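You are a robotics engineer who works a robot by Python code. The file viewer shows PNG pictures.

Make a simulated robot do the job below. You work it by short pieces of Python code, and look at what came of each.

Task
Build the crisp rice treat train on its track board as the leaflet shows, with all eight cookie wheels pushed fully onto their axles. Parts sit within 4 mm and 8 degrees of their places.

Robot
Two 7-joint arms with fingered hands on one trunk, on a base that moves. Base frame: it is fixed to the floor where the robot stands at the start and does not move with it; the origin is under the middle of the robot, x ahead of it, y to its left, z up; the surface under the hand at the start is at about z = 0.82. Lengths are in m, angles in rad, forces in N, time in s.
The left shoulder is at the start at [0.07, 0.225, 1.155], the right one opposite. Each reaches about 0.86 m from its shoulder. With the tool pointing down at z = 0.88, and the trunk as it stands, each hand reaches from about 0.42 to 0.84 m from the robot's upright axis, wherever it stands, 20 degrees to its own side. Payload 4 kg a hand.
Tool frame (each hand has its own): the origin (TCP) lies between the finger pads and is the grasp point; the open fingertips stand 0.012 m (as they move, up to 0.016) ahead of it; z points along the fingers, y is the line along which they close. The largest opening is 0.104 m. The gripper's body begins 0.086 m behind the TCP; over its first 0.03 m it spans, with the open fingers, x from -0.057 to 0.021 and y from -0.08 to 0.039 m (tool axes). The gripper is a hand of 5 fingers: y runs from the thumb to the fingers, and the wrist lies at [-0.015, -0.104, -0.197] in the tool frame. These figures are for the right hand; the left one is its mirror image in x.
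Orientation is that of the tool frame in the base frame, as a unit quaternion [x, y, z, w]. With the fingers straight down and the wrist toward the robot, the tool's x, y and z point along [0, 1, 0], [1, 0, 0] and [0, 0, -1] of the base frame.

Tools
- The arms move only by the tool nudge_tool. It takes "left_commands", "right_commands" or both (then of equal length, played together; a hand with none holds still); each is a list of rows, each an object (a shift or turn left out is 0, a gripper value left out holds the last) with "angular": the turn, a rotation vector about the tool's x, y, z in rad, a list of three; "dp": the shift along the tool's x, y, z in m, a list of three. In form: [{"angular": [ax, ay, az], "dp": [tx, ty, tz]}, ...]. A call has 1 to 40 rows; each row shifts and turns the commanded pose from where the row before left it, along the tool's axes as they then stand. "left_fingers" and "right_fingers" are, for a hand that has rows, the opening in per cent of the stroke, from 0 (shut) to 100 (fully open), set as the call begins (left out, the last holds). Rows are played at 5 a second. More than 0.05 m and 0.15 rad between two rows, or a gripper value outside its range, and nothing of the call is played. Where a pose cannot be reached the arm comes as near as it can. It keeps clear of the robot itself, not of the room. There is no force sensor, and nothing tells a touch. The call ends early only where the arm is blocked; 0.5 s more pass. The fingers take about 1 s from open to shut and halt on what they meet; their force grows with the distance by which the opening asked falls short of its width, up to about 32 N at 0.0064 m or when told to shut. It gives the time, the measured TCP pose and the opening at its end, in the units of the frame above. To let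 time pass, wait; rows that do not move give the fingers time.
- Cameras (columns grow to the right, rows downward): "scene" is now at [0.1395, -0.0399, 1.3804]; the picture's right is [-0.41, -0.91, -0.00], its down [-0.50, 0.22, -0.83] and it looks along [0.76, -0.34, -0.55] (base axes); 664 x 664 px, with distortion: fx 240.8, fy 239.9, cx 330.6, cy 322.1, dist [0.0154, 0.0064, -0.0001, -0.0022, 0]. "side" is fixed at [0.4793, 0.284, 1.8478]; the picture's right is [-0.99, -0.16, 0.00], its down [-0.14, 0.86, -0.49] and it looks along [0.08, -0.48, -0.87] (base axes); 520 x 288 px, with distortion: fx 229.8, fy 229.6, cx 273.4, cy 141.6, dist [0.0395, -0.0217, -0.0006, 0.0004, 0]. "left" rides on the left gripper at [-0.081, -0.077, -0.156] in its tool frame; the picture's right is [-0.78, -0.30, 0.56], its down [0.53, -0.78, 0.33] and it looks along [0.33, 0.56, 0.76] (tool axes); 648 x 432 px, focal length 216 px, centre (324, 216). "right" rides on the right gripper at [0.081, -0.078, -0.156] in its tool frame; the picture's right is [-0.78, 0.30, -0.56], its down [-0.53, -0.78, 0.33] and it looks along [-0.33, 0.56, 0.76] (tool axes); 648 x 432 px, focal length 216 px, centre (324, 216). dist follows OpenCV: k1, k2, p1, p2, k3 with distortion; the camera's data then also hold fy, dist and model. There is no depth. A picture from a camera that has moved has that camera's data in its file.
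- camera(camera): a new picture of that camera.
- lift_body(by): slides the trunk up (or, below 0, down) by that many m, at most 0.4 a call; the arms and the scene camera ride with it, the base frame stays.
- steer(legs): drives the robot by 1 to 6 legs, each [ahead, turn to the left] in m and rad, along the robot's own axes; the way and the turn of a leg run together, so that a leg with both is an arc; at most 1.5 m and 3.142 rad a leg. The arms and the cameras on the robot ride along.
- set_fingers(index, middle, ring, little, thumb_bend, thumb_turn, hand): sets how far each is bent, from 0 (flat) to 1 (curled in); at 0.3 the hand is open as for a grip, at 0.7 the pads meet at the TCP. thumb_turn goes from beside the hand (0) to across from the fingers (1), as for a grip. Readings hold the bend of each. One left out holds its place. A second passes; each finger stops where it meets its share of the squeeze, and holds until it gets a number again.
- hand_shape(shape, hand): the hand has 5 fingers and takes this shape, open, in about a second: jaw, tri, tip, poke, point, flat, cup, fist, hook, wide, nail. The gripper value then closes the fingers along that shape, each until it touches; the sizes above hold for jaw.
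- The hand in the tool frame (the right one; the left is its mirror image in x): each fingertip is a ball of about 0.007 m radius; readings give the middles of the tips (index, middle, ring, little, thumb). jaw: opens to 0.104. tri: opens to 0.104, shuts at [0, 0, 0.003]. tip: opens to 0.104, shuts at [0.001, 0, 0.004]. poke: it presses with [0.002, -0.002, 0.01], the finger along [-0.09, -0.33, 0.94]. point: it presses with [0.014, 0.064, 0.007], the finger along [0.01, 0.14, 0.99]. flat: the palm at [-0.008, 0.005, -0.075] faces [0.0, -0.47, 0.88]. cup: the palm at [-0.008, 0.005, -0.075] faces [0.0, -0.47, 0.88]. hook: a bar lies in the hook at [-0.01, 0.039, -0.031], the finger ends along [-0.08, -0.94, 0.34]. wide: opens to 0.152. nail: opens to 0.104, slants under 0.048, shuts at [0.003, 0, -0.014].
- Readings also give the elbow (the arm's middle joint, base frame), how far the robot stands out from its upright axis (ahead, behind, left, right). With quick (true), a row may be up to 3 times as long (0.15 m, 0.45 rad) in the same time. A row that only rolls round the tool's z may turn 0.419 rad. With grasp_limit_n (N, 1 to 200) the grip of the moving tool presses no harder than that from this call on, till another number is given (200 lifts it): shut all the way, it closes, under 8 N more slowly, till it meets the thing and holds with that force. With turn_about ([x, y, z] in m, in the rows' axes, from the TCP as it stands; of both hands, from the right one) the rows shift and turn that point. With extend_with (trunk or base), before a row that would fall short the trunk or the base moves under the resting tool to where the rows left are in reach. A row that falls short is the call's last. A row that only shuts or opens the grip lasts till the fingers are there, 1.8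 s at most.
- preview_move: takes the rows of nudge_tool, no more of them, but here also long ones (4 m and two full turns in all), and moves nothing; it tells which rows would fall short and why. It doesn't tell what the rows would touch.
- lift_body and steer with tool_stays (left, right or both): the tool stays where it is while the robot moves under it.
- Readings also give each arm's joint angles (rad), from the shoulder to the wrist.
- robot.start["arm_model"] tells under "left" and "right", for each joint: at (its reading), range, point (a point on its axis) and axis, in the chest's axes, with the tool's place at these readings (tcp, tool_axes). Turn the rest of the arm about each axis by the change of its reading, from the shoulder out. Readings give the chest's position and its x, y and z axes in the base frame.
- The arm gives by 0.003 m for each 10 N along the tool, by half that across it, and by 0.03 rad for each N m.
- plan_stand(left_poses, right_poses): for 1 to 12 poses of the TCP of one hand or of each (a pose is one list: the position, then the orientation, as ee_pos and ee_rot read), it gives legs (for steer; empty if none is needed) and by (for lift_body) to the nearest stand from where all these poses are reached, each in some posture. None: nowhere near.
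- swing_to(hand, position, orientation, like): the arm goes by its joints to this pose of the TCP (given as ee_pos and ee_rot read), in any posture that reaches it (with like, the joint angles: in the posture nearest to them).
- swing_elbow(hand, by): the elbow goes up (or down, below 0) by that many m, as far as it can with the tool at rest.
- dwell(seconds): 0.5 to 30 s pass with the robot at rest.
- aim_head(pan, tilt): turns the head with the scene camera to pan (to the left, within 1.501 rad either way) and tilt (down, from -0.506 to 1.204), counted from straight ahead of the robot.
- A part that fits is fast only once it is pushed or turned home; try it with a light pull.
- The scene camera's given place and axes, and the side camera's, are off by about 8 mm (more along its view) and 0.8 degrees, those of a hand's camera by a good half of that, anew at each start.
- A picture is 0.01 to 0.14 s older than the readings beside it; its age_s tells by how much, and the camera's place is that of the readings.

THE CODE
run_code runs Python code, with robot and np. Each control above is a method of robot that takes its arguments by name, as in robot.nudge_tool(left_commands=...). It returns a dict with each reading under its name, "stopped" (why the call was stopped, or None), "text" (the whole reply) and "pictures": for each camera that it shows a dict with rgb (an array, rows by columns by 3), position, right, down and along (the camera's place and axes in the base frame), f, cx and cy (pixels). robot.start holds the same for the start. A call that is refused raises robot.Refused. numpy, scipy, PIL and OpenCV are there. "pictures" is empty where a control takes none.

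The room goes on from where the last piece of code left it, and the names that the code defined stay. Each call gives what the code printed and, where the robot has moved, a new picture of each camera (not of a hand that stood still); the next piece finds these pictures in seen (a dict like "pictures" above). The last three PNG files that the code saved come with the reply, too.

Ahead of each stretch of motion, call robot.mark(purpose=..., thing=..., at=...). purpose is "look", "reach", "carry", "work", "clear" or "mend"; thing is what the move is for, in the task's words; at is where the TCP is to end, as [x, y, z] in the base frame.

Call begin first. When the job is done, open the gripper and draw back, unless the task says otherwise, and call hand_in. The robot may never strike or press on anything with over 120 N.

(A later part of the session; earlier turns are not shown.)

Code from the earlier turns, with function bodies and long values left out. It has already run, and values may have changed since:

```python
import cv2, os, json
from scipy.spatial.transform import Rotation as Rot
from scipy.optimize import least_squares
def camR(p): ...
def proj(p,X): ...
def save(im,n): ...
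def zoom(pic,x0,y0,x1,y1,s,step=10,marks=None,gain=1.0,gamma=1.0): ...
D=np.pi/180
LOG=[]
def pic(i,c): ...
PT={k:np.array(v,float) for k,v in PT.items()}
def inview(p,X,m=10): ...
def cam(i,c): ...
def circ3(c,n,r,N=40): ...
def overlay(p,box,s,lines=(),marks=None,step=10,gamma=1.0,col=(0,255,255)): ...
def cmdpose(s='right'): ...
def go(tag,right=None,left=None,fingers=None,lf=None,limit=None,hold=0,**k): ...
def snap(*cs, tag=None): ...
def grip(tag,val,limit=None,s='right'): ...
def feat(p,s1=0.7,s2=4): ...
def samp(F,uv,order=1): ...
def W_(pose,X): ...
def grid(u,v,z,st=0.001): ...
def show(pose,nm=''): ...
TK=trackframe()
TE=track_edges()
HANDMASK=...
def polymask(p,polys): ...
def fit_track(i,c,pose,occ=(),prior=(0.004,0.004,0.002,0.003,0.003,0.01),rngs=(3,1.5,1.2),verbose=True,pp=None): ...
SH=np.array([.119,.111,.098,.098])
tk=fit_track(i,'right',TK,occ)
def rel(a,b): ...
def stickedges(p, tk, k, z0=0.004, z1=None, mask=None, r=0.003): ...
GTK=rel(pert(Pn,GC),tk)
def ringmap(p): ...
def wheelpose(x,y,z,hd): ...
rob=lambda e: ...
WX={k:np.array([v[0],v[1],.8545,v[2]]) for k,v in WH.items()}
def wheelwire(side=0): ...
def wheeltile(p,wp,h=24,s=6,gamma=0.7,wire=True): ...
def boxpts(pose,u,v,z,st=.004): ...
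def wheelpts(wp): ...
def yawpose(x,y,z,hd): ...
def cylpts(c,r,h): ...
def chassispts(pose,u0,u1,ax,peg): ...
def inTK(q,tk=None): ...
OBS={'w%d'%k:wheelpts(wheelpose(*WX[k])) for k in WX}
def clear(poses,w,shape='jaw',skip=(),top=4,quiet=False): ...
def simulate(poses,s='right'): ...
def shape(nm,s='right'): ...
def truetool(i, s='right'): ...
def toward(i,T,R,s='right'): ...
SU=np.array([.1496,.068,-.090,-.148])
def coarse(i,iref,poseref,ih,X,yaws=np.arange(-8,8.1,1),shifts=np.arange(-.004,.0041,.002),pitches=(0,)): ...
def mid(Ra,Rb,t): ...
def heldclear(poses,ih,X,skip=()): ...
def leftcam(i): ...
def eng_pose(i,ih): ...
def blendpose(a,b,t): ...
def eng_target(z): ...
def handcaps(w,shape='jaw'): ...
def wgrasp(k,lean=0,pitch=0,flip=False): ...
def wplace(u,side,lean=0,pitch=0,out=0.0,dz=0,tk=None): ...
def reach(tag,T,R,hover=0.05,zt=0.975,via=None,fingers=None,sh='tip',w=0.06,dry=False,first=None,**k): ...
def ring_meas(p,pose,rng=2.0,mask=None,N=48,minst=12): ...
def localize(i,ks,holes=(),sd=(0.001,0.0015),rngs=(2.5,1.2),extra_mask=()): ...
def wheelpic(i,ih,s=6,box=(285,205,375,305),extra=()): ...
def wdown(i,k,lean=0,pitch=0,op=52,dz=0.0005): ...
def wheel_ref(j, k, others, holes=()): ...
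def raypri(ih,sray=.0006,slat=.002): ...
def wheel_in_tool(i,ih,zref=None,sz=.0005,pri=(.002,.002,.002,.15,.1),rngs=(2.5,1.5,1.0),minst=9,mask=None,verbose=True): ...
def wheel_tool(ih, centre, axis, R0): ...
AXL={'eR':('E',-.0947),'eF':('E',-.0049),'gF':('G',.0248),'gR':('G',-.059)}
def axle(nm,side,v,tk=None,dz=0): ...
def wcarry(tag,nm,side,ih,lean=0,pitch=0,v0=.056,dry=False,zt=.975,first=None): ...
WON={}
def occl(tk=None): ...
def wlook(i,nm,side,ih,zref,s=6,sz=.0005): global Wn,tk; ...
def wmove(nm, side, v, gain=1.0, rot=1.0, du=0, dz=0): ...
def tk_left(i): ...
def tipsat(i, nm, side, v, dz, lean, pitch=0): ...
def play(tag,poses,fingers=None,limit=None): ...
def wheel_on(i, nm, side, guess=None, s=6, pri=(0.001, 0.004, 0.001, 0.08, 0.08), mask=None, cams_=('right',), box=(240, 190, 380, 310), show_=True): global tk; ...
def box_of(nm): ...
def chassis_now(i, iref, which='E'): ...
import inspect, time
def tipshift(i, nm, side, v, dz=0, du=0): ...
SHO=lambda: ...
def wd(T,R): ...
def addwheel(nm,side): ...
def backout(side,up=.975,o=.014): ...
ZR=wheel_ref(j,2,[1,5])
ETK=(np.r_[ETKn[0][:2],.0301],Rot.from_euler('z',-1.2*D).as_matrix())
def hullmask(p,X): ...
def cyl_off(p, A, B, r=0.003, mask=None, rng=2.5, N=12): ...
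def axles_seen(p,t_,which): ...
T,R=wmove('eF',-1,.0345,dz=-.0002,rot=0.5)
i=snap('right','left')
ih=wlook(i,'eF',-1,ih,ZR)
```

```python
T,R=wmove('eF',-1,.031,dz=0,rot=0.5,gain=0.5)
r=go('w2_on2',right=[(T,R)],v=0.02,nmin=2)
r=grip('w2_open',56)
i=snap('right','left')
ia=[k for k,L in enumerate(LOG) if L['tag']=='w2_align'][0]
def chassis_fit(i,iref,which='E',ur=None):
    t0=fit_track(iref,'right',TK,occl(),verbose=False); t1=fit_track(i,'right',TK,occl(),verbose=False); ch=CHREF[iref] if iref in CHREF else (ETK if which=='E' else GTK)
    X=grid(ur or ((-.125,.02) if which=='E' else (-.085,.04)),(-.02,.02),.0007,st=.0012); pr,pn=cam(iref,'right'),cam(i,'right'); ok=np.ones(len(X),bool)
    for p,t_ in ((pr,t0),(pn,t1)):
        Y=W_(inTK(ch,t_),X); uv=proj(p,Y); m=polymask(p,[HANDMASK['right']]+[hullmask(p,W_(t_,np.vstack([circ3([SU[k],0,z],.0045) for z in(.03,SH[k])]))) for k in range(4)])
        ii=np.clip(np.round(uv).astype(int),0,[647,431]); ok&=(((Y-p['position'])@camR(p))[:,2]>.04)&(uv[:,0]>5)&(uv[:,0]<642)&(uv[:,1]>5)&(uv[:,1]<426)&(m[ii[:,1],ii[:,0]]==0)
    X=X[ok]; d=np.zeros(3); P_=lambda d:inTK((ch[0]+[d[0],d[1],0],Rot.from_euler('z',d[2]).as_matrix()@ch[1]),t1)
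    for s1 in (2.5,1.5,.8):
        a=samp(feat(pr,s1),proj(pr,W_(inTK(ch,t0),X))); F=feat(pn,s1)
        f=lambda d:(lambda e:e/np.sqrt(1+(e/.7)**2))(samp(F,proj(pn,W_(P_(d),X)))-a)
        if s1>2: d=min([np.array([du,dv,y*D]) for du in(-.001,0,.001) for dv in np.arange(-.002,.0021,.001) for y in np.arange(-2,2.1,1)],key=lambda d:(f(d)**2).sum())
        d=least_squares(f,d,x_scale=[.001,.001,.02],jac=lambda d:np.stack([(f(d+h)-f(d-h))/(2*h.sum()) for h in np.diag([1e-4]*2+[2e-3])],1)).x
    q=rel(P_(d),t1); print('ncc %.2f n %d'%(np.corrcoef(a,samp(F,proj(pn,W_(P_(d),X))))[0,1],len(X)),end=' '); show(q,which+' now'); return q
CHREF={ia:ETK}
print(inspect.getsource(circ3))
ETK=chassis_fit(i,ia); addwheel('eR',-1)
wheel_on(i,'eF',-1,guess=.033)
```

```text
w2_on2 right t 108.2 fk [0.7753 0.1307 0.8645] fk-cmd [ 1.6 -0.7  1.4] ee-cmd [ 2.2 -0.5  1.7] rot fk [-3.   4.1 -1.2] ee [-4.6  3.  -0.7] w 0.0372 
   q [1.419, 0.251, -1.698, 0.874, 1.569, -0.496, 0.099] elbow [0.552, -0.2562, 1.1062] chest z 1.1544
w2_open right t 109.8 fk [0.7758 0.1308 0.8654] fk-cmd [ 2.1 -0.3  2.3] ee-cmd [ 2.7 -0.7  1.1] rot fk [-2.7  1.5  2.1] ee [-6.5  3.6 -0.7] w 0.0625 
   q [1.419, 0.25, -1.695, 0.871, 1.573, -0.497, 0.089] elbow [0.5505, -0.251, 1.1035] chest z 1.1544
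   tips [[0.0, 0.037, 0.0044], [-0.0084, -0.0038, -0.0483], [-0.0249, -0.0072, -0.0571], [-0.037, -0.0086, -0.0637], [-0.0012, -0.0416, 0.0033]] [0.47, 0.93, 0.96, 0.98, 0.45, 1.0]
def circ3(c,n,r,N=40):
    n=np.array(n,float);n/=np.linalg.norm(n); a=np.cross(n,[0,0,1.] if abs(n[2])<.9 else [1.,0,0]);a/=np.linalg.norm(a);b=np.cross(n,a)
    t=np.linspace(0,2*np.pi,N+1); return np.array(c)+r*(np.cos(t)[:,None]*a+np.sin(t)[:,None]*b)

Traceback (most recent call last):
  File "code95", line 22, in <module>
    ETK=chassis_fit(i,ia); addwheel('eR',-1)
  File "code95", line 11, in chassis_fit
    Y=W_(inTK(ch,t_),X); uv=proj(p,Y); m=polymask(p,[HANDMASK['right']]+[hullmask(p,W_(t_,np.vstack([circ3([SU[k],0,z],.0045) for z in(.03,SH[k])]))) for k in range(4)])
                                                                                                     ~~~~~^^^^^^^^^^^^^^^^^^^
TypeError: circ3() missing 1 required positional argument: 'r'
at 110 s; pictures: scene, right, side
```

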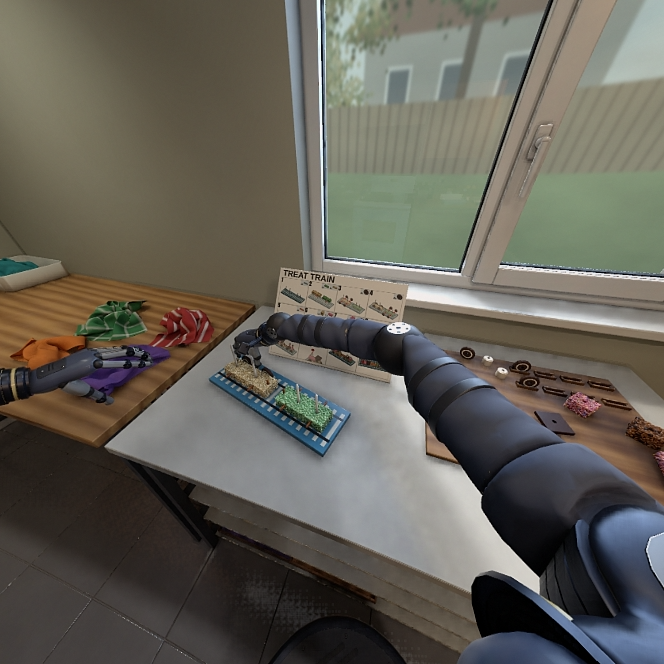

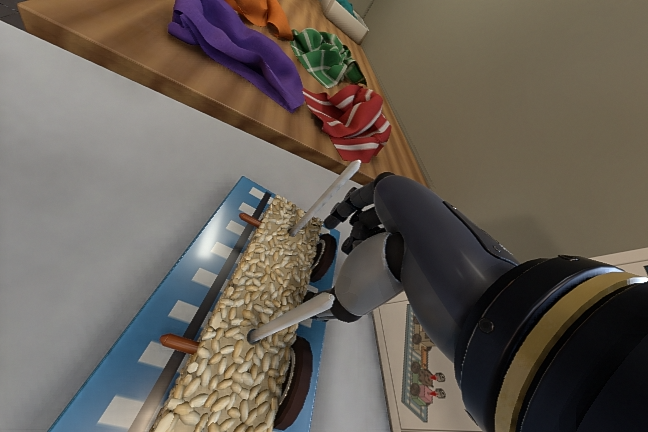

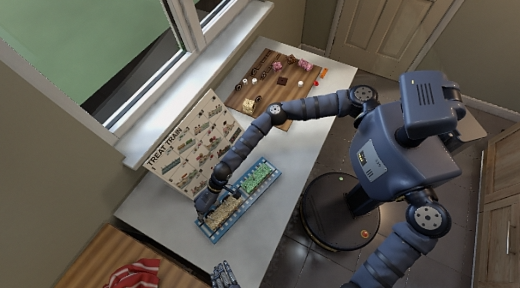

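```python
def stickmask(p,t_): return [hullmask(p,W_(t_,np.vstack([circ3([SU[k],0,z],[0,0,1],.0045,12) for z in(.03,SH[k])]))) for k in range(4)]
def chassis_fit(i,iref,which='E',ur=None):
    t0=fit_track(iref,'right',TK,occl(),verbose=False); t1=fit_track(i,'right',TK,occl(),verbose=False); ch=CHREF.get((iref,which),ETK if which=='E' else GTK)
    X=grid(ur or ((-.125,.02) if which=='E' else (-.085,.04)),(-.02,.02),.0007,st=.0012); pr,pn=cam(iref,'right'),cam(i,'right'); ok=np.ones(len(X),bool)
    for p,t_ in ((pr,t0),(pn,t1)):
        Y=W_(inTK(ch,t_),X); uv=proj(p,Y); m=polymask(p,[HANDMASK['right']]+stickmask(p,t_))
        ii=np.clip(np.round(uv).astype(int),0,[647,431]); ok&=(((Y-p['position'])@camR(p))[:,2]>.04)&(uv[:,0]>5)&(uv[:,0]<642)&(uv[:,1]>5)&(uv[:,1]<426)&(m[ii[:,1],ii[:,0]]==0)
    X=X[ok]; d=np.zeros(3); P_=lambda d:inTK((ch[0]+[d[0],d[1],0],Rot.from_euler('z',d[2]).as_matrix()@ch[1]),t1)
    for s1 in (2.5,1.5,.8):
        a=samp(feat(pr,s1),proj(pr,W_(inTK(ch,t0),X))); F=feat(pn,s1)
        f=lambda d:(lambda e:e/np.sqrt(1+(e/.7)**2))(samp(F,proj(pn,W_(P_(d),X)))-a)
        if s1>2: d=min([np.array([du,dv,y*D]) for du in(-.001,0,.001) for dv in np.arange(-.002,.0021,.001) for y in np.arange(-2,2.1,1)],key=lambda d:(f(d)**2).sum())
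        d=least_squares(f,d,x_scale=[.001,.001,.02],jac=lambda d:np.stack([(f(d+h)-f(d-h))/(2*h.sum()) for h in np.diag([1e-4]*2+[2e-3])],1)).x
    q=rel(P_(d),t1); print('ncc %.2f n %d'%(np.corrcoef(a,samp(F,proj(pn,W_(P_(d),X))))[0,1],len(X)),end=' '); show(q,which+' now'); CHREF[(i,which)]=q; return q
CHREF={(ia,'E'):ETK}
ETK=chassis_fit(i,ia); addwheel('eR',-1)
wheel_on(i,'eF',-1,guess=.033)
print(np.round(rel(truetool(i),tk)[0]*1e3,1))
save(zoom(cam(i,'right'),200,150,400,432,3,gamma=.7),'b.png')
```

```text
ncc 0.86 n 3230 E now [0.1481 0.0012 0.0301] ypr [0.32 0.   0.  ]
ON eF -1 du -0.6 v -33.5 dz -1.0 roll -0.7 yaw -0.7 n [28] sd [ 0.7  0.5  0.8 24.5 12.4] track d [-1.2  1.1  0.2]
[143.3 -32.1  30.9]
at 110 s; pictures: a.png, b.png
```

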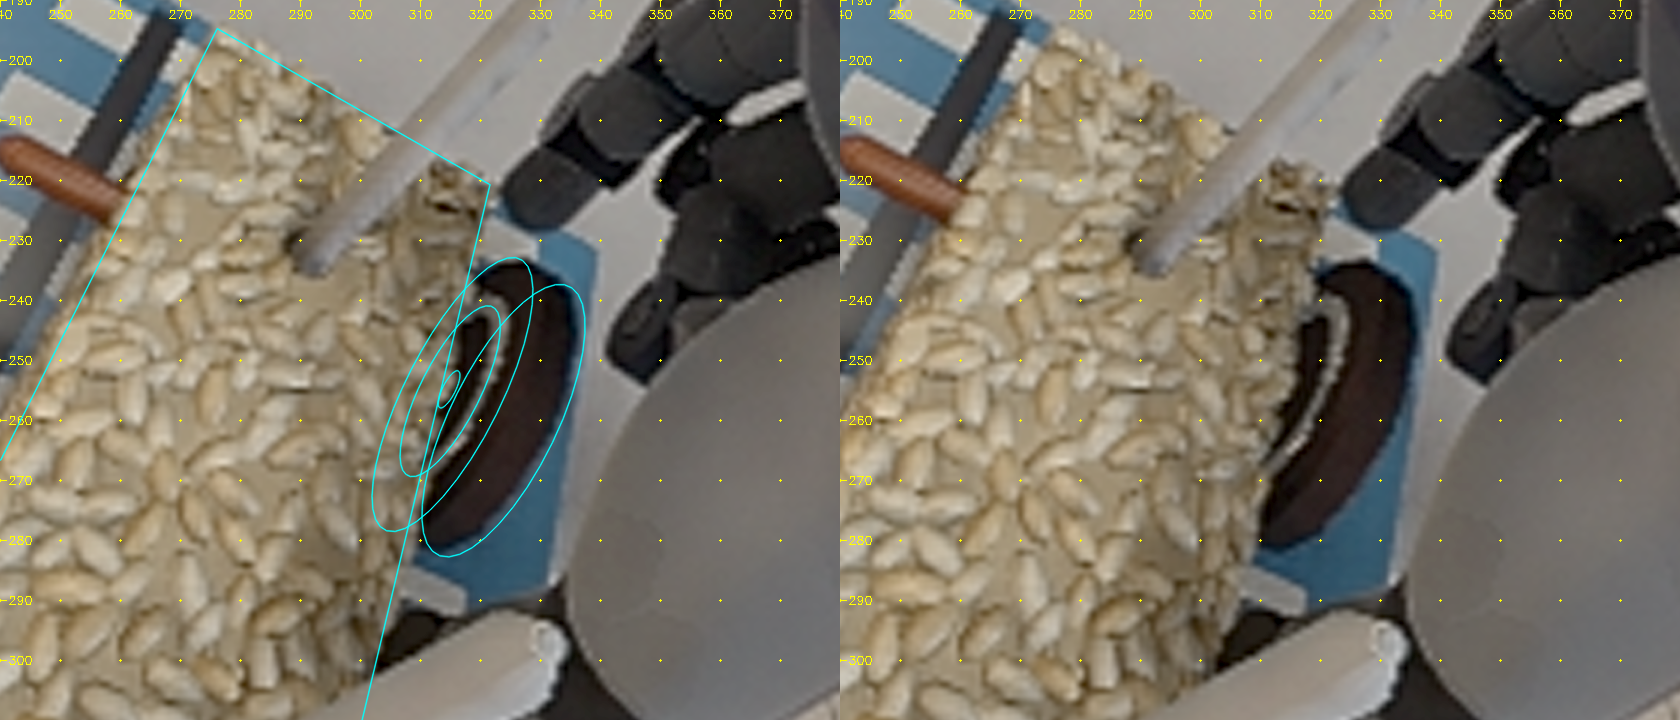

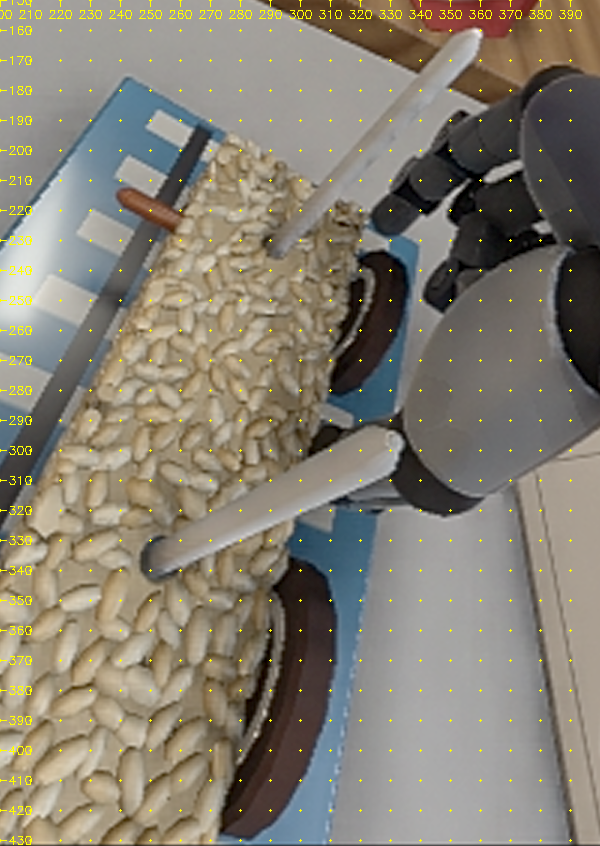

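```python
def seat(i,nm,side,tag,vw=.0335,over=.002,op=14,dz=0):
    d1=tipshift(i,nm,side,vw+.0145,dz); d2=tipshift(i,nm,side,.040-over,dz); print(np.round(TK[1].T@d1*1e3,1),np.round(TK[1].T@d2*1e3,1))
    c,Rc=cmdpose(); robot.mark(purpose='work',thing='cookie wheel (press home)',at=(c+d2).tolist())
    r=go(tag+'_out',right=[(c+d1,Rc)],v=0.04,nmin=2)
    c,Rc=cmdpose(); dd=d2-d1
    r=play(tag+'_seat',[(c,Rc)]*2+[(c+dd*f,Rc) for f in (.15,.45,.72,.9,1)],fingers=op); print(np.array(r['right_fingertips'])[[0,4]])
    return snap('right','left')
i=seat(i,'eF',-1,'w2')
ETK=chassis_fit(i,ia); addwheel('eR',-1)
wheel_on(i,'eF',-1,guess=.0295); print('tips',np.round(rel((truetool(i)[0]+truetool(i)[1]@[0,0,.004],np.eye(3)),inTK(ETK,tk))[0]*1e3,1))
save(zoom(cam(i,'right'),200,150,400,432,3,gamma=.7),'b.png')
```

```text
[ -0.7 -15.   -2.1] [-0.8 -5.  -2.1]
w2_out right t 111.0 fk [0.7855 0.1242 0.8632] fk-cmd [0.3 1.6 2.2] ee-cmd [0.9 2.2 1.2] rot fk [-2.1  3.4  0.3] ee [-4.   4.9 -0.9] w 0.0603 
   q [1.4, 0.248, -1.658, 0.824, 1.616, -0.511, 0.003] elbow [0.5511, -0.2546, 1.0969] chest z 1.1544
w2_seat right t 113.9 fk [0.781  0.1272 0.8621] fk-cmd [ 2.  -1.3  1.1] ee-cmd [ 2.6 -1.9  1.2] rot fk [-3.6  2.8 -4.1] ee [-3.1  0.8 -3.1] w 0.0124 
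   q [1.422, 0.253, -1.716, 0.862, 1.602, -0.485, 0.075] elbow [0.5508, -0.2582, 1.1024] chest z 1.1546
[[-0.0001  0.0148  0.0061]
 [-0.0009 -0.0151  0.004 ]]
ncc 0.87 n 3319 E now [0.1485 0.0049 0.0301] ypr [0.81 0.   0.  ]
ON eF -1 du -0.5 v -30.3 dz -0.9 roll -0.1 yaw -0.0 n [18] sd [ 0.7  0.8  0.8 51.7 18.9] track d [ 0.7  1.  -1.2]
tips [ -6.  -41.1  -4.9]
at 114 s; pictures: scene, right, side, a.png, b.png
```

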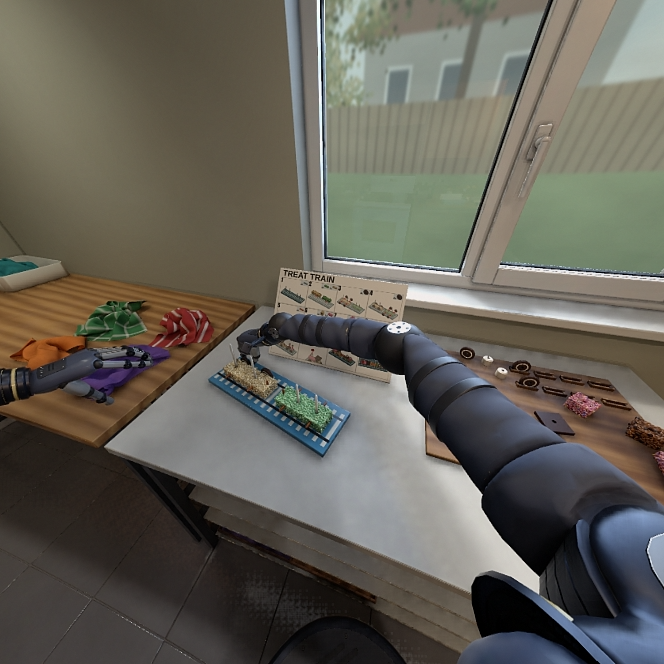

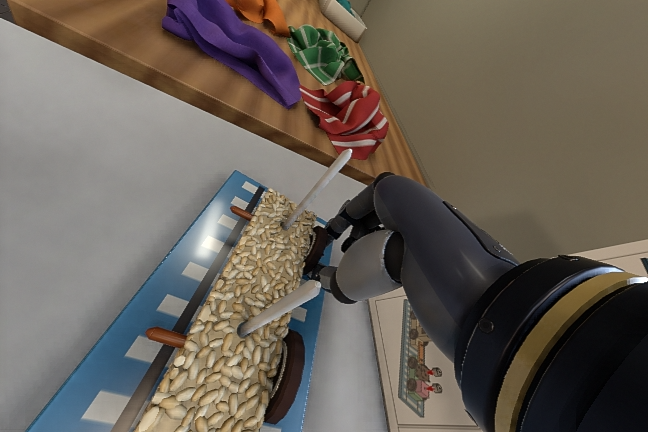

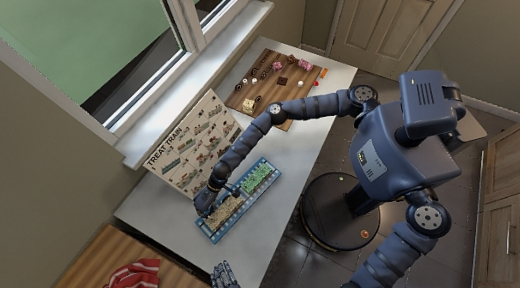

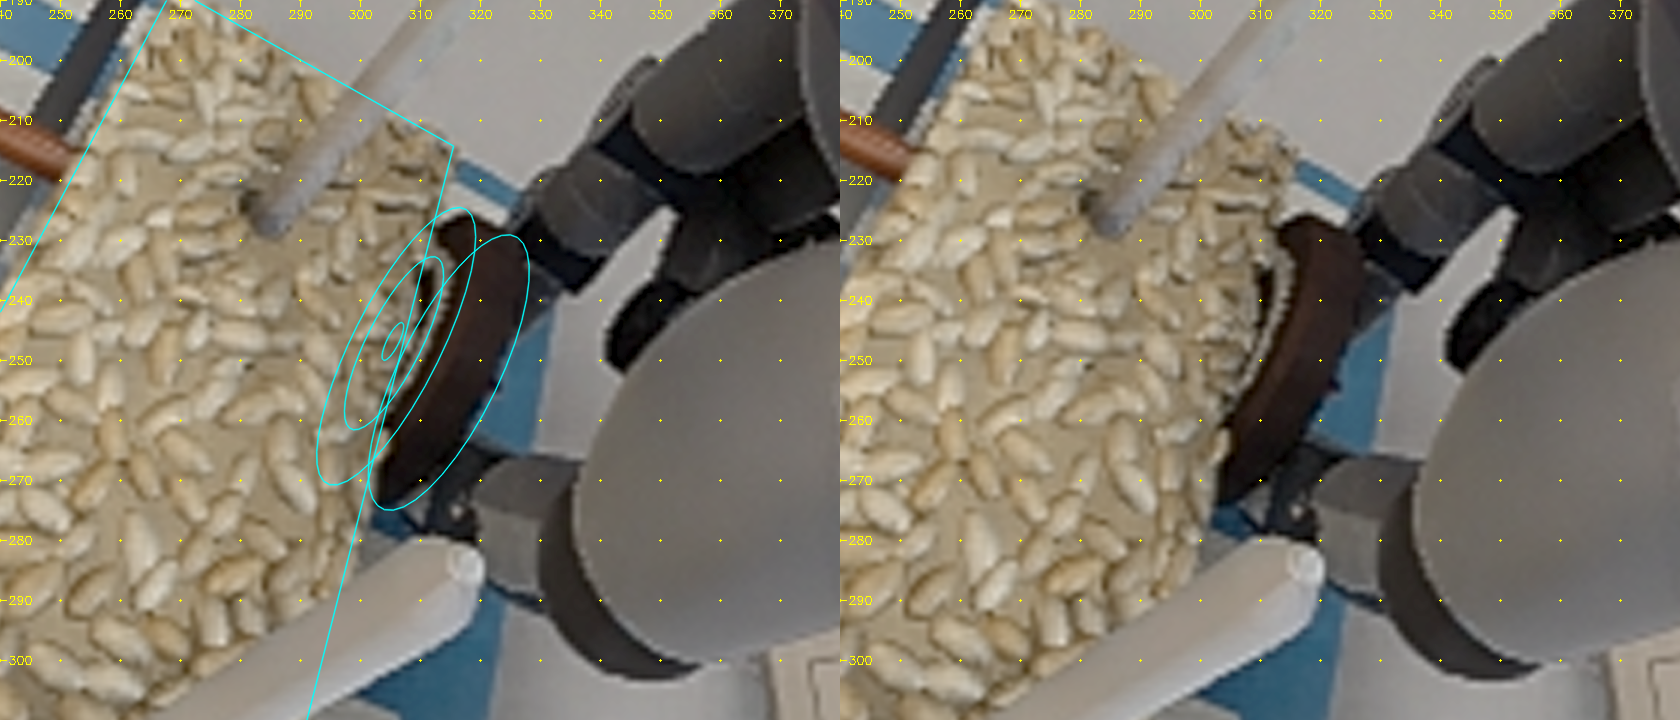

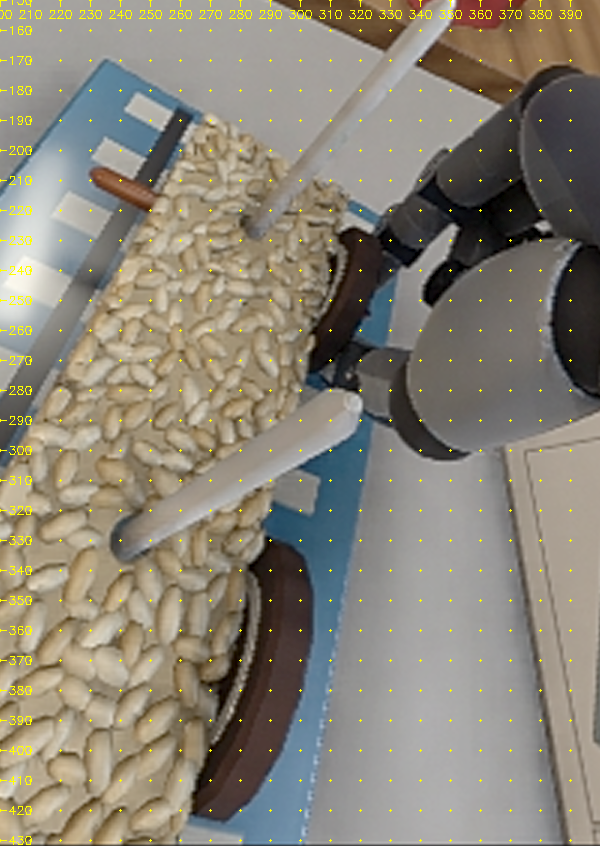

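```python
def trackshift(i,iref,c='left'):
    # planar move of the board between two pictures of a camera that stood still, by all its texture
    pr=leftcam(iref) if c=='left' else cam(iref,c); pn=leftcam(i) if c=='left' else cam(i,c)
    X=np.vstack([grid((-.2,.2),(.028,.06),0,st=.002),grid((-.2,.2),(.06,.0601),-.004,st=.002),grid((-.2,.2),(.06,.0601),-.010,st=.002),grid((-.2,.2),(.06,.0601),-.016,st=.002)])
    P_=lambda d:(TK[0]+TK[1]@[d[0],d[1],0],Rot.from_euler('z',d[2]).as_matrix()@TK[1]); d=np.zeros(3)
    for s1 in (2,1,.6):
        a=samp(feat(pr,s1),proj(pr,W_(TK,X))); F=feat(pn,s1)
        f=lambda d:(lambda e:e/np.sqrt(1+(e/.7)**2))(samp(F,proj(pn,W_(P_(d),X)))-a)
        d=least_squares(f,d,x_scale=[.001,.001,.01],jac=lambda d:np.stack([(f(d+h)-f(d-h))/(2*h.sum()) for h in np.diag([1e-4]*2+[1e-3])],1)).x
    print('board du %.1f dv %.1f mm yaw %.2f deg ncc %.2f'%(d[0]*1e3,d[1]*1e3,d[2]/D,np.corrcoef(a,samp(F,proj(pn,W_(P_(d),X))))[0,1])); return P_(d)
for k in range(41,len(LOG)):
    if 'left' in LOG[k].get('seen',{}): print(k,LOG[k]['tag'],LOG[k]['left_ee_pos'],end=' '); q=trackshift(k,41)
a=zoom(leftcam(ia),330,130,560,260,4,gamma=.7); b=zoom(leftcam(i),330,130,560,260,4,gamma=.7); save(np.vstack([a,b]),'a.png')
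print(TE[0].min(0),TE[0].max(0))
```

```text
41 w4_press [0.6164, 0.3385, 0.953] board du 0.0 dv 0.0 mm yaw 0.00 deg ncc 1.00
42 w4_pull [0.6157, 0.3391, 0.9532] board du -0.0 dv -0.2 mm yaw -0.02 deg ncc 0.99
43 w4_pull2 [0.6159, 0.339, 0.9531] board du 0.0 dv -0.1 mm yaw -0.00 deg ncc 0.99
46 w4_seat [0.6174, 0.338, 0.9542] board du 0.2 dv 0.3 mm yaw 0.03 deg ncc 0.99
47 w2_hover [0.6169, 0.339, 0.9531] board du -0.0 dv -0.1 mm yaw -0.02 deg ncc 0.99
50 w2_carry [0.6168, 0.3392, 0.9532] board du 0.1 dv -0.0 mm yaw 0.01 deg ncc 0.99
51 w2_align [0.6167, 0.3392, 0.9532] board du 0.0 dv -0.1 mm yaw -0.01 deg ncc 0.98
52 w2_on [0.6169, 0.3393, 0.953] board du -0.1 dv -0.2 mm yaw -0.03 deg ncc 0.99
54 w2_open [0.6172, 0.339, 0.953] board du -0.0 dv -0.1 mm yaw -0.01 deg ncc 0.98
56 w2_seat [0.617, 0.3386, 0.9536] board du 0.2 dv 1.4 mm yaw 0.33 deg ncc 0.97
[-0.2012 -0.0495 -0.    ] [0.2012 0.0495 0.    ]
at 114 s; pictures: a.png
```

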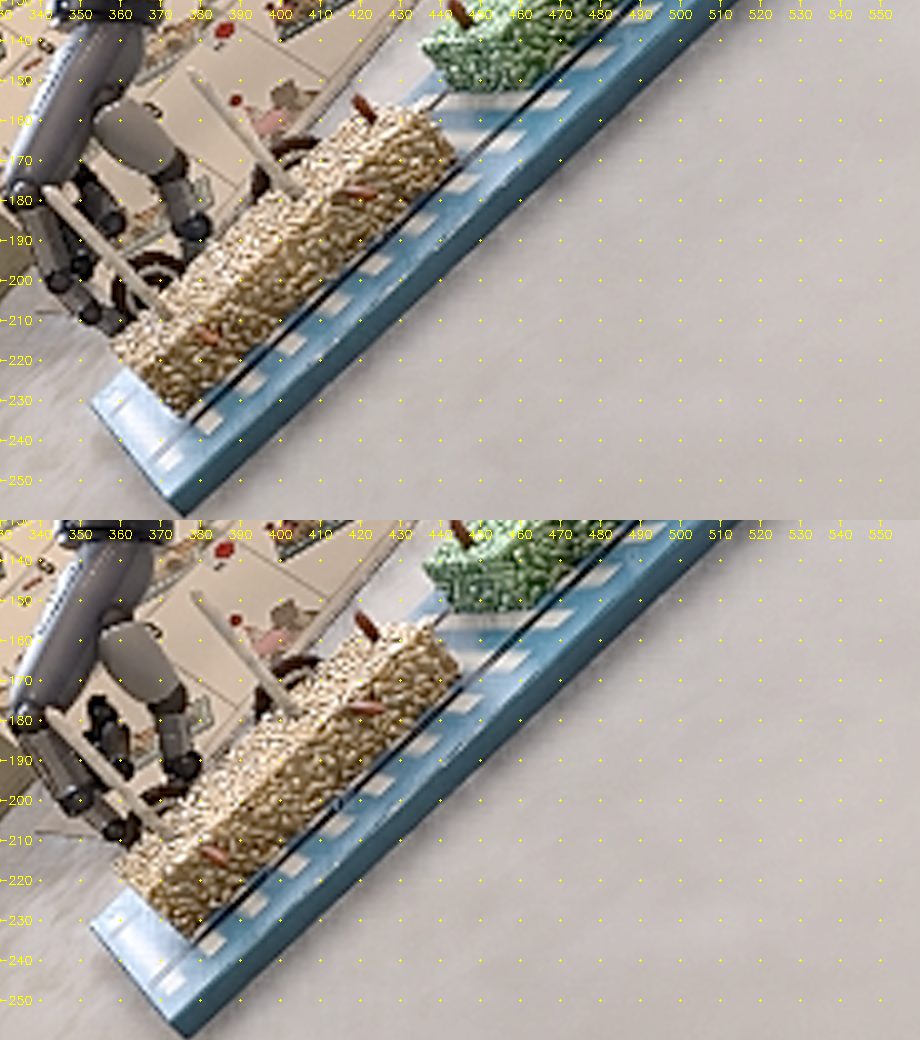

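```python
TK_old=TK; TKN=trackshift(i,41)
t0=fit_track(ia,'right',TK_old,occl(),verbose=False)
# pictures taken before the board moved keep their own board pose
TKAT={ia:t0}
_ft=fit_track
def tk_at(i,verbose=False):
    if i not in TKAT: TKAT[i]=fit_track(i,'right',TK,occl(),verbose=verbose)
    return TKAT[i]
src=inspect.getsource(chassis_fit).replace("t0=fit_track(iref,'right',TK,occl(),verbose=False); t1=fit_track(i,'right',TK,occl(),verbose=False)","t0=tk_at(iref); t1=tk_at(i,True)")
exec(src)
TK=TKN; ETK=CHREF[(54,'E')]
ETK=chassis_fit(i,ia); addwheel('eR',-1)
wheel_on(i,'eF',-1,guess=.0295); print('tips',np.round(rel((truetool(i)[0]+truetool(i)[1]@[0,0,.004],np.eye(3)),inTK(ETK,tk))[0]*1e3,1))
_=WON[('eF',-1)]; wheel_on(i,'eR',-1,guess=.0295,box=(220,320,360,432),mask=[])
addwheel('eR',-1); addwheel('eF',-1)
```

```text
board du 0.2 dv 1.4 mm yaw 0.33 deg ncc 0.97
track 56 right n 25 mad 0.11 d mm/mrad [ 1.4  1.3 -1.5 -0.2 -1.   1.3] bias [ 0.11 -0.18 -0.21] sd [0.1 0.2 0.5 3.  2.6 1.6]
ncc 0.87 n 3356 E now [0.1482 0.001  0.0301] ypr [0.39 0.   0.  ]
ON eF -1 du -0.5 v -30.2 dz -0.9 roll -0.1 yaw -0.1 n [18] sd [ 0.7  0.8  0.8 52.7 20.2] track d [-0.4  1.9 -1.5]
tips [ -6.  -41.   -4.7]
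ON eR -1 du -0.1 v -31.0 dz -0.4 roll -3.7 yaw -0.3 n [21] sd [ 0.8  0.6  1.  28.3 24.9] track d [-0.4  1.9 -1.5]
at 114 s; pictures: a.png
```

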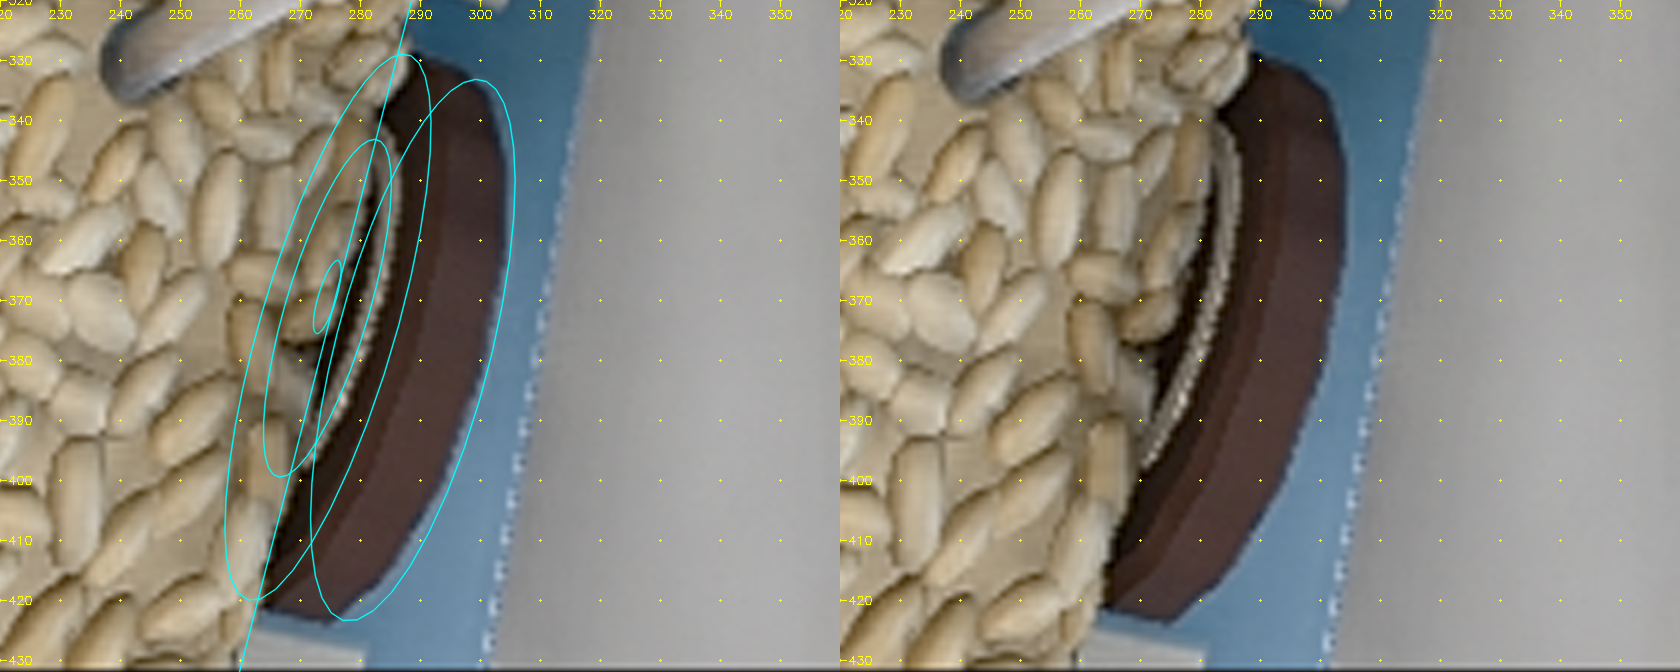

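```python
def refresh_obs():
    for k in range(4): OBS['s%d'%k]=W_(TK,np.c_[np.full(30,SU[k]),np.zeros(30),np.linspace(0,SH[k],30)])
print(OBS['s0'][:3],OBS['s0'].shape,OBS['engine'].shape)
for nm in ('eR','eF','gF','gR'):
  for lean in (25,30,35):
    for pitch in (0,10):
        u=AXL[nm][1]+(ETK if nm[0]=='e' else GTK)[0][0]
        T,R=wplace(u,1,lean,pitch,out=0.002); print(nm,lean,pitch,round(wd(T,R),3),end=' '); clear([(T,R)],.058,'tip',skip=('engine','wagon'),top=2)
for k in (1,3,5,6,7,8):
    for lean in (25,35):
        Tg,Rg=wgrasp(k,lean,0); print(k,lean,'pick d',round(wd(Tg,Rg),3),end=' '); clear([(Tg,Rg),(Tg+[0,0,.03],Rg)],.056,'tip',skip=('w%d'%k,),top=3)
save(zoom(pic(i,'scene'),420,335,664,520,5,gamma=.7),'a.png')
```

```text
[[0.7545 0.1501 0.8345]
 [0.7545 0.1501 0.8386]
 [0.7545 0.1501 0.8427]] (120, 3) (4676, 3)
eR 25 0 0.501 clear mm [('s1', 4.4, 9), ('on_eR-1', 45.9, 6)]
eR 25 10 0.476 clear mm [('s1', 5.2, 9), ('on_eR-1', 45.9, 6)]
eR 30 0 0.5 clear mm [('s1', 9.5, 9), ('on_eR-1', 49.1, 14)]
eR 30 10 0.477 clear mm [('s1', 10.2, 9), ('on_eR-1', 49.1, 14)]
eR 35 0 0.501 clear mm [('s1', 14.8, 9), ('on_eR-1', 49.1, 14)]
eR 35 10 0.479 clear mm [('s1', 15.5, 9), ('on_eR-1', 49.1, 14)]
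eF 25 0 0.588 clear mm [('s0', 6.6, 10), ('s1', 40.5, 14)]
eF 25 10 0.562 clear mm [('s0', 4.7, 9), ('s1', 36.2, 20)]
eF 30 0 0.588 clear mm [('s0', 12.0, 10), ('s1', 40.6, 14)]
eF 30 10 0.563 clear mm [('s0', 9.9, 9), ('s1', 41.0, 14)]
eF 35 0 0.588 clear mm [('s0', 17.0, 9), ('s1', 40.6, 14)]
eF 35 10 0.565 clear mm [('s0', 15.3, 9), ('s1', 41.0, 14)]
gF 25 0 0.388 clear mm [('s2', 16.1, 10), ('s3', 46.2, 14)]
gF 25 10 0.365 clear mm [('s2', 8.9, 11), ('s3', 43.9, 20)]
gF 30 0 0.387 clear mm [('s2', 20.0, 10), ('s3', 46.2, 14)]
gF 30 10 0.366 clear mm [('s2', 13.9, 10), ('s3', 46.3, 13)]
gF 35 0 0.388 clear mm [('s2', 22.6, 14), ('s3', 46.2, 14)]
gF 35 10 0.368 clear mm [('s2', 19.4, 10), ('s3', 46.7, 14)]
gR 25 0 0.31 clear mm [('s3', 5.8, 10), ('s2', 28.9, 9)]
gR 25 10 0.29 clear mm [('s3', 3.9, 9), ('s2', 30.9, 2)]
gR 30 0 0.309 clear mm [('s3', 11.2, 10), ('s2', 30.7, 2)]
gR 30 10 0.291 clear mm [('s3', 8.9, 9), ('s2', 30.8, 2)]
gR 35 0 0.31 clear mm [('s3', 16.7, 10), ('s2', 30.6, 2)]
gR 35 10 0.294 clear mm [('s3', 14.0, 9), ('s2', 30.7, 2)]
1 25 pick d 0.23 clear mm [('w3', 37.3, 0), ('w5', 127.4, 1), ('cab', 129.2, 0)]
1 35 pick d 0.234 clear mm [('w3', 36.6, 0), ('w5', 128.0, 1), ('cab', 129.3, 0)]
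3 25 pick d 0.343 clear mm [('w1', 42.0, 12), ('cab', 55.6, 9), ('w5', 79.7, 9)]
3 35 pick d 0.319 clear mm [('w1', 33.0, 12), ('cab', 64.0, 2), ('w5', 82.5, 14)]
5 25 pick d 0.426 clear mm [('cab', -8.3, 0), ('w3', 60.5, 15), ('w1', 74.5, 22)]
5 35 pick d 0.4 clear mm [('cab', -7.6, 1), ('w1', 45.8, 22), ('w3', 45.9, 15)]
6 25 pick d 0.56 clear mm [('m1', 7.4, 14), ('m2', 44.8, 13), ('cab', 74.1, 15)]
6 35 pick d 0.533 clear mm [('m1', 7.7, 14), ('m2', 43.9, 13), ('cab', 59.7, 15)]
7 25 pick d 0.649 clear mm [('m2', 17.7, 1), ('m1', 32.5, 1), ('w8', 37.2, 12)]
7 35 pick d 0.625 clear mm [('m2', 13.8, 1), ('w8', 28.2, 12), ('m1', 32.7, 1)]
8 25 pick d 0.594 clear mm [('m2', 17.4, 2), ('pink', 29.7, 13), ('w7', 49.3, 9)]
8 35 pick d 0.572 clear mm [('m2', 17.7, 2), ('pink', 27.0, 13), ('w7', 53.8, 14)]
Traceback (most recent call last):
  File "code100", line 13, in <module>
    save(zoom(pic(i,'scene'),420,335,664,520,5,gamma=.7),'a.png')
              ~~~^^^^^^^^^^^
  File "code17", line 3, in pic
    def pic(i,c): return LOG[i]['seen'][c]
                         ~~~~~~~~~~~~~~^^^
KeyError: 'scene'
at 114 s; pictures: none, as the robot has not moved
```

```python
best=[]
for k,L in enumerate(LOG):
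    for c in L.get('seen',{}):
        try:
            p=cam(k,c)
            if inview(p,WX[8][:3],25): best.append((np.linalg.norm(p['position']-np.array(WX[8][:3]))/p['f'],k,c,L['tag']))
        except Exception as e: pass
best.sort(); print(best[:6])
ims=[]
for _,k,c,_t in best[:2]:
    p=cam(k,c); u,v=proj(p,np.array(WX[8][:3]))[0].round(); ims.append(zoom(p,int(u-80),int(v-70),int(u+80),int(v+70),5,gamma=.7))
h=min(len(a) for a in ims); save(np.hstack([a[:h] for a in ims]),'a.png')
```

```text
[(np.float64(0.0009609453549219649), 18, 'right', 'e_down'), (np.float64(0.0009636233894186345), 19, 'right', 'e_close'), (np.float64(0.0010824308766102647), 20, 'right', 'e_lift'), (np.float64(0.0010845392209103465), 21, 'right', 'dwell'), (np.float64(0.0012052955629214502), 17, 'right', 'shape tri'), (np.float64(0.0016976426056249444), 30, 'right', 'w4_down')]
at 114 s; pictures: a.png
```

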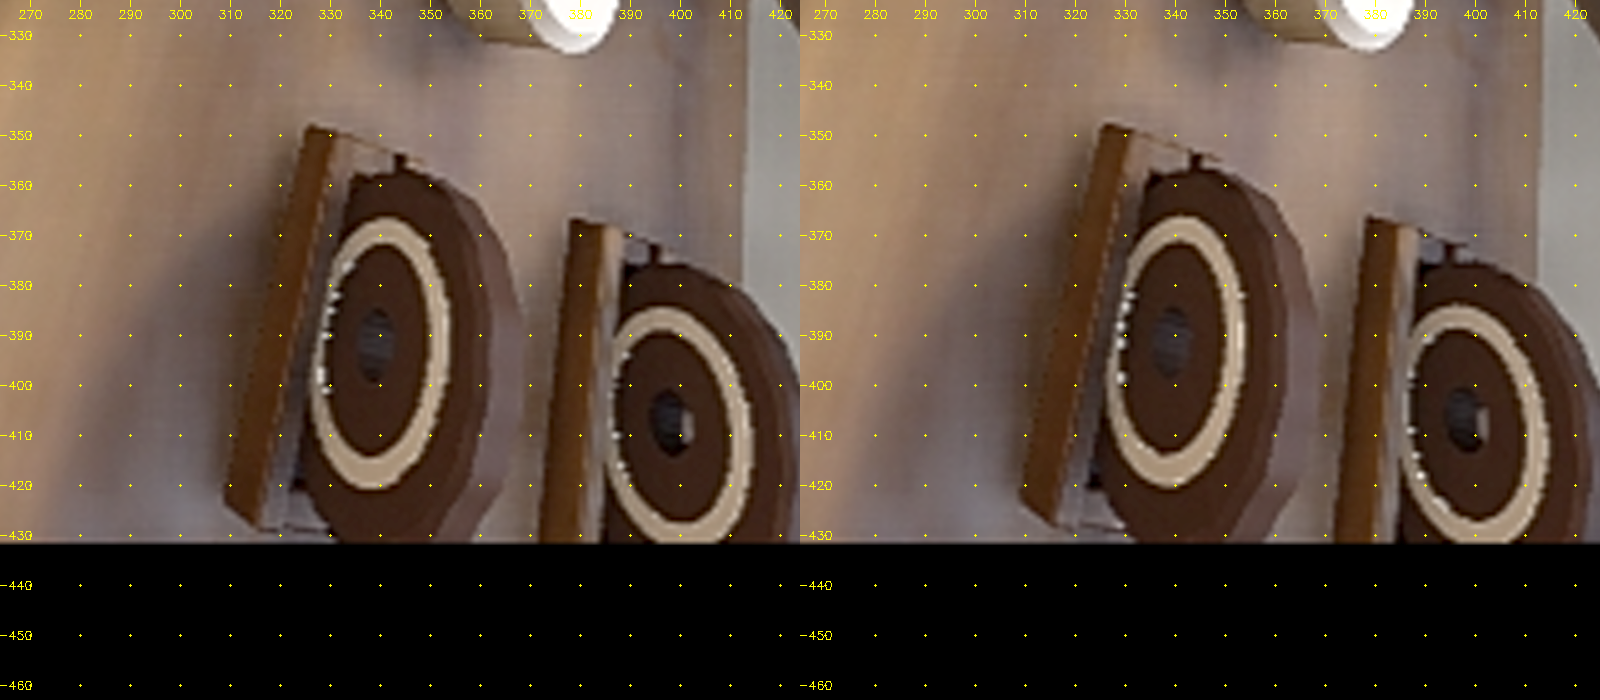

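```python
for k in range(4): OBS['s%d'%k]=W_(TK,np.array([[SU[k]+.003*np.cos(a),.003*np.sin(a),z] for z in np.linspace(0,SH[k],30) for a in np.arange(4)*np.pi/2]))
T,R=wgrasp(8,35,0); clear([(T,R)],.054,'tip')
robot.mark(purpose='reach',thing='cookie wheel',at=T.tolist())
r=reach('w8_hover',T,R,first=backout(-1,o=.012),fingers=52,zt=.975,hover=.045,dry=True)
c,Rc=cmdpose(); print([round(wd(*w),3) for w in backout(-1,o=.012)])
```

```text
clear mm [('w8', 3.6, 14), ('m2', 18.4, 2), ('pink', 27.8, 13), ('w7', 53.6, 14)]
24 rows
clear mm [('on_eF-1', 19.9, 14), ('engine', 23.4, 14), ('w8', 26.1, 2), ('on_eR-1', 34.4, 14)]
ik err 0.0000 margin 0.50 [ 2.09  1.93 -2.07  1.12  2.2  -1.07 -2.06] elbow z 1.10
not played
[np.float64(0.601), np.float64(0.596), np.float64(0.592)]
at 114 s; pictures: none, as the robot has not moved
```

```python
def leave(tag,side,o=.012,h=.045):
    c,Rc=cmdpose(); out=TK[1][:,1]*side; e=c+out*(o+.006)+[0,0,h]
    robot.mark(purpose='clear',thing='cookie wheel',at=e.tolist())
    go(tag,right=[(c+out*o+[0,0,.004],Rc),(e,Rc)],v=0.12,blend=0.006,ease=1); return snap('right','left')
i=leave('w2_leave',-1)
ETK=chassis_fit(i,ia); addwheel('eR',-1); addwheel('eF',-1)
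wheel_on(i,'eR',-1,guess=.030,show_=False); wheel_on(i,'eF',-1,guess=.030,box=(200,220,340,340))
robot.mark(purpose='reach',thing='cookie wheel',at=T.tolist())
c,Rc=cmdpose()
r=reach('w8_hover',T,R,first=[(np.r_[c[:2],.955],Rc)],fingers=52,zt=.975,hover=.045)
i=snap('right')
localize(i,[6,7,8],holes=[k for k in ('m1','m2','roof') if inview(cam(i,'right'),PT[k],5)])
def wheelsview(i,ks,box=(200,130,420,330),s=5):
    p=cam(i,'right'); wire=[W_(wheelpose(*WX[k]),l) for k in ks for l in wheelwire(np.sign((p['position']-np.array(WX[k][:3]))@wheelpose(*WX[k])[1][:,1]))]
    return overlay(p,box,s,wire,gamma=0.7)
save(wheelsview(i,[6,7,8]),'b.png')
```

```text
w2_leave right t 115.1 fk [0.7931 0.1194 0.9068] fk-cmd [ 0.6 -0.1  0.9] ee-cmd [ 1.9 -1.8  0.1] rot fk [-4.4  4.4 -0.4] ee [-4.   4.9 -0.7] w 0.0164 
   q [1.473, 0.279, -1.653, 0.862, 1.641, -0.576, 0.014] elbow [0.5563, -0.2636, 1.1204] chest z 1.1547
track 57 right n 38 mad 0.07 d mm/mrad [ 1.2  2.1 -0.9  0.1 -1.3  2.2] bias [ 0.03 -0.09 -0.23] sd [0.1 0.2 0.5 2.6 2.6 1.1]
ncc 0.86 n 3412 E now [0.1482 0.001  0.0301] ypr [0.38 0.   0.  ]
ON eR -1 du -0.0 v -30.3 dz -0.5 roll -1.1 yaw 0.3 n [17] sd [ 0.9  0.5  1.  33.8 19.3] track d [-1.1  2.1 -0.9]
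ON eF -1 du -0.3 v -30.4 dz -0.7 roll -0.4 yaw -1.1 n [8] sd [ 0.7  1.   0.9 69.7 48.3] track d [-1.1  2.1 -0.9]
23 rows
clear mm [('w8', 26.1, 2), ('m2', 37.6, 2), ('cab', 47.9, 2), ('pink', 48.3, 14)]
ik err 0.0000 margin 0.49 [ 2.09  1.92 -2.07  1.11  2.21 -1.07 -2.07] elbow z 1.10
w8_hover right t 120.1 fk [ 0.6977 -0.7013  0.8997] fk-cmd [-0.8  0.5 -0.5] ee-cmd [ 0.7 -0.6  0.1] rot fk [3.7 0.1 0.3] ee [ 2.   0.3 -0.5] w 0.0536 
   q [1.981, 1.904, -2.035, 1.112, 2.293, -1.033, -2.098] elbow [0.2876, -0.6499, 1.1102] chest z 1.1542
localize [ 0.3 -0.8  0.2 -0.4  1.1  0.1] {6: (35, 0.15), 7: (35, 0.12), 8: (48, 0.12)}
at 120 s; pictures: scene, right, side, a.png, b.png
```

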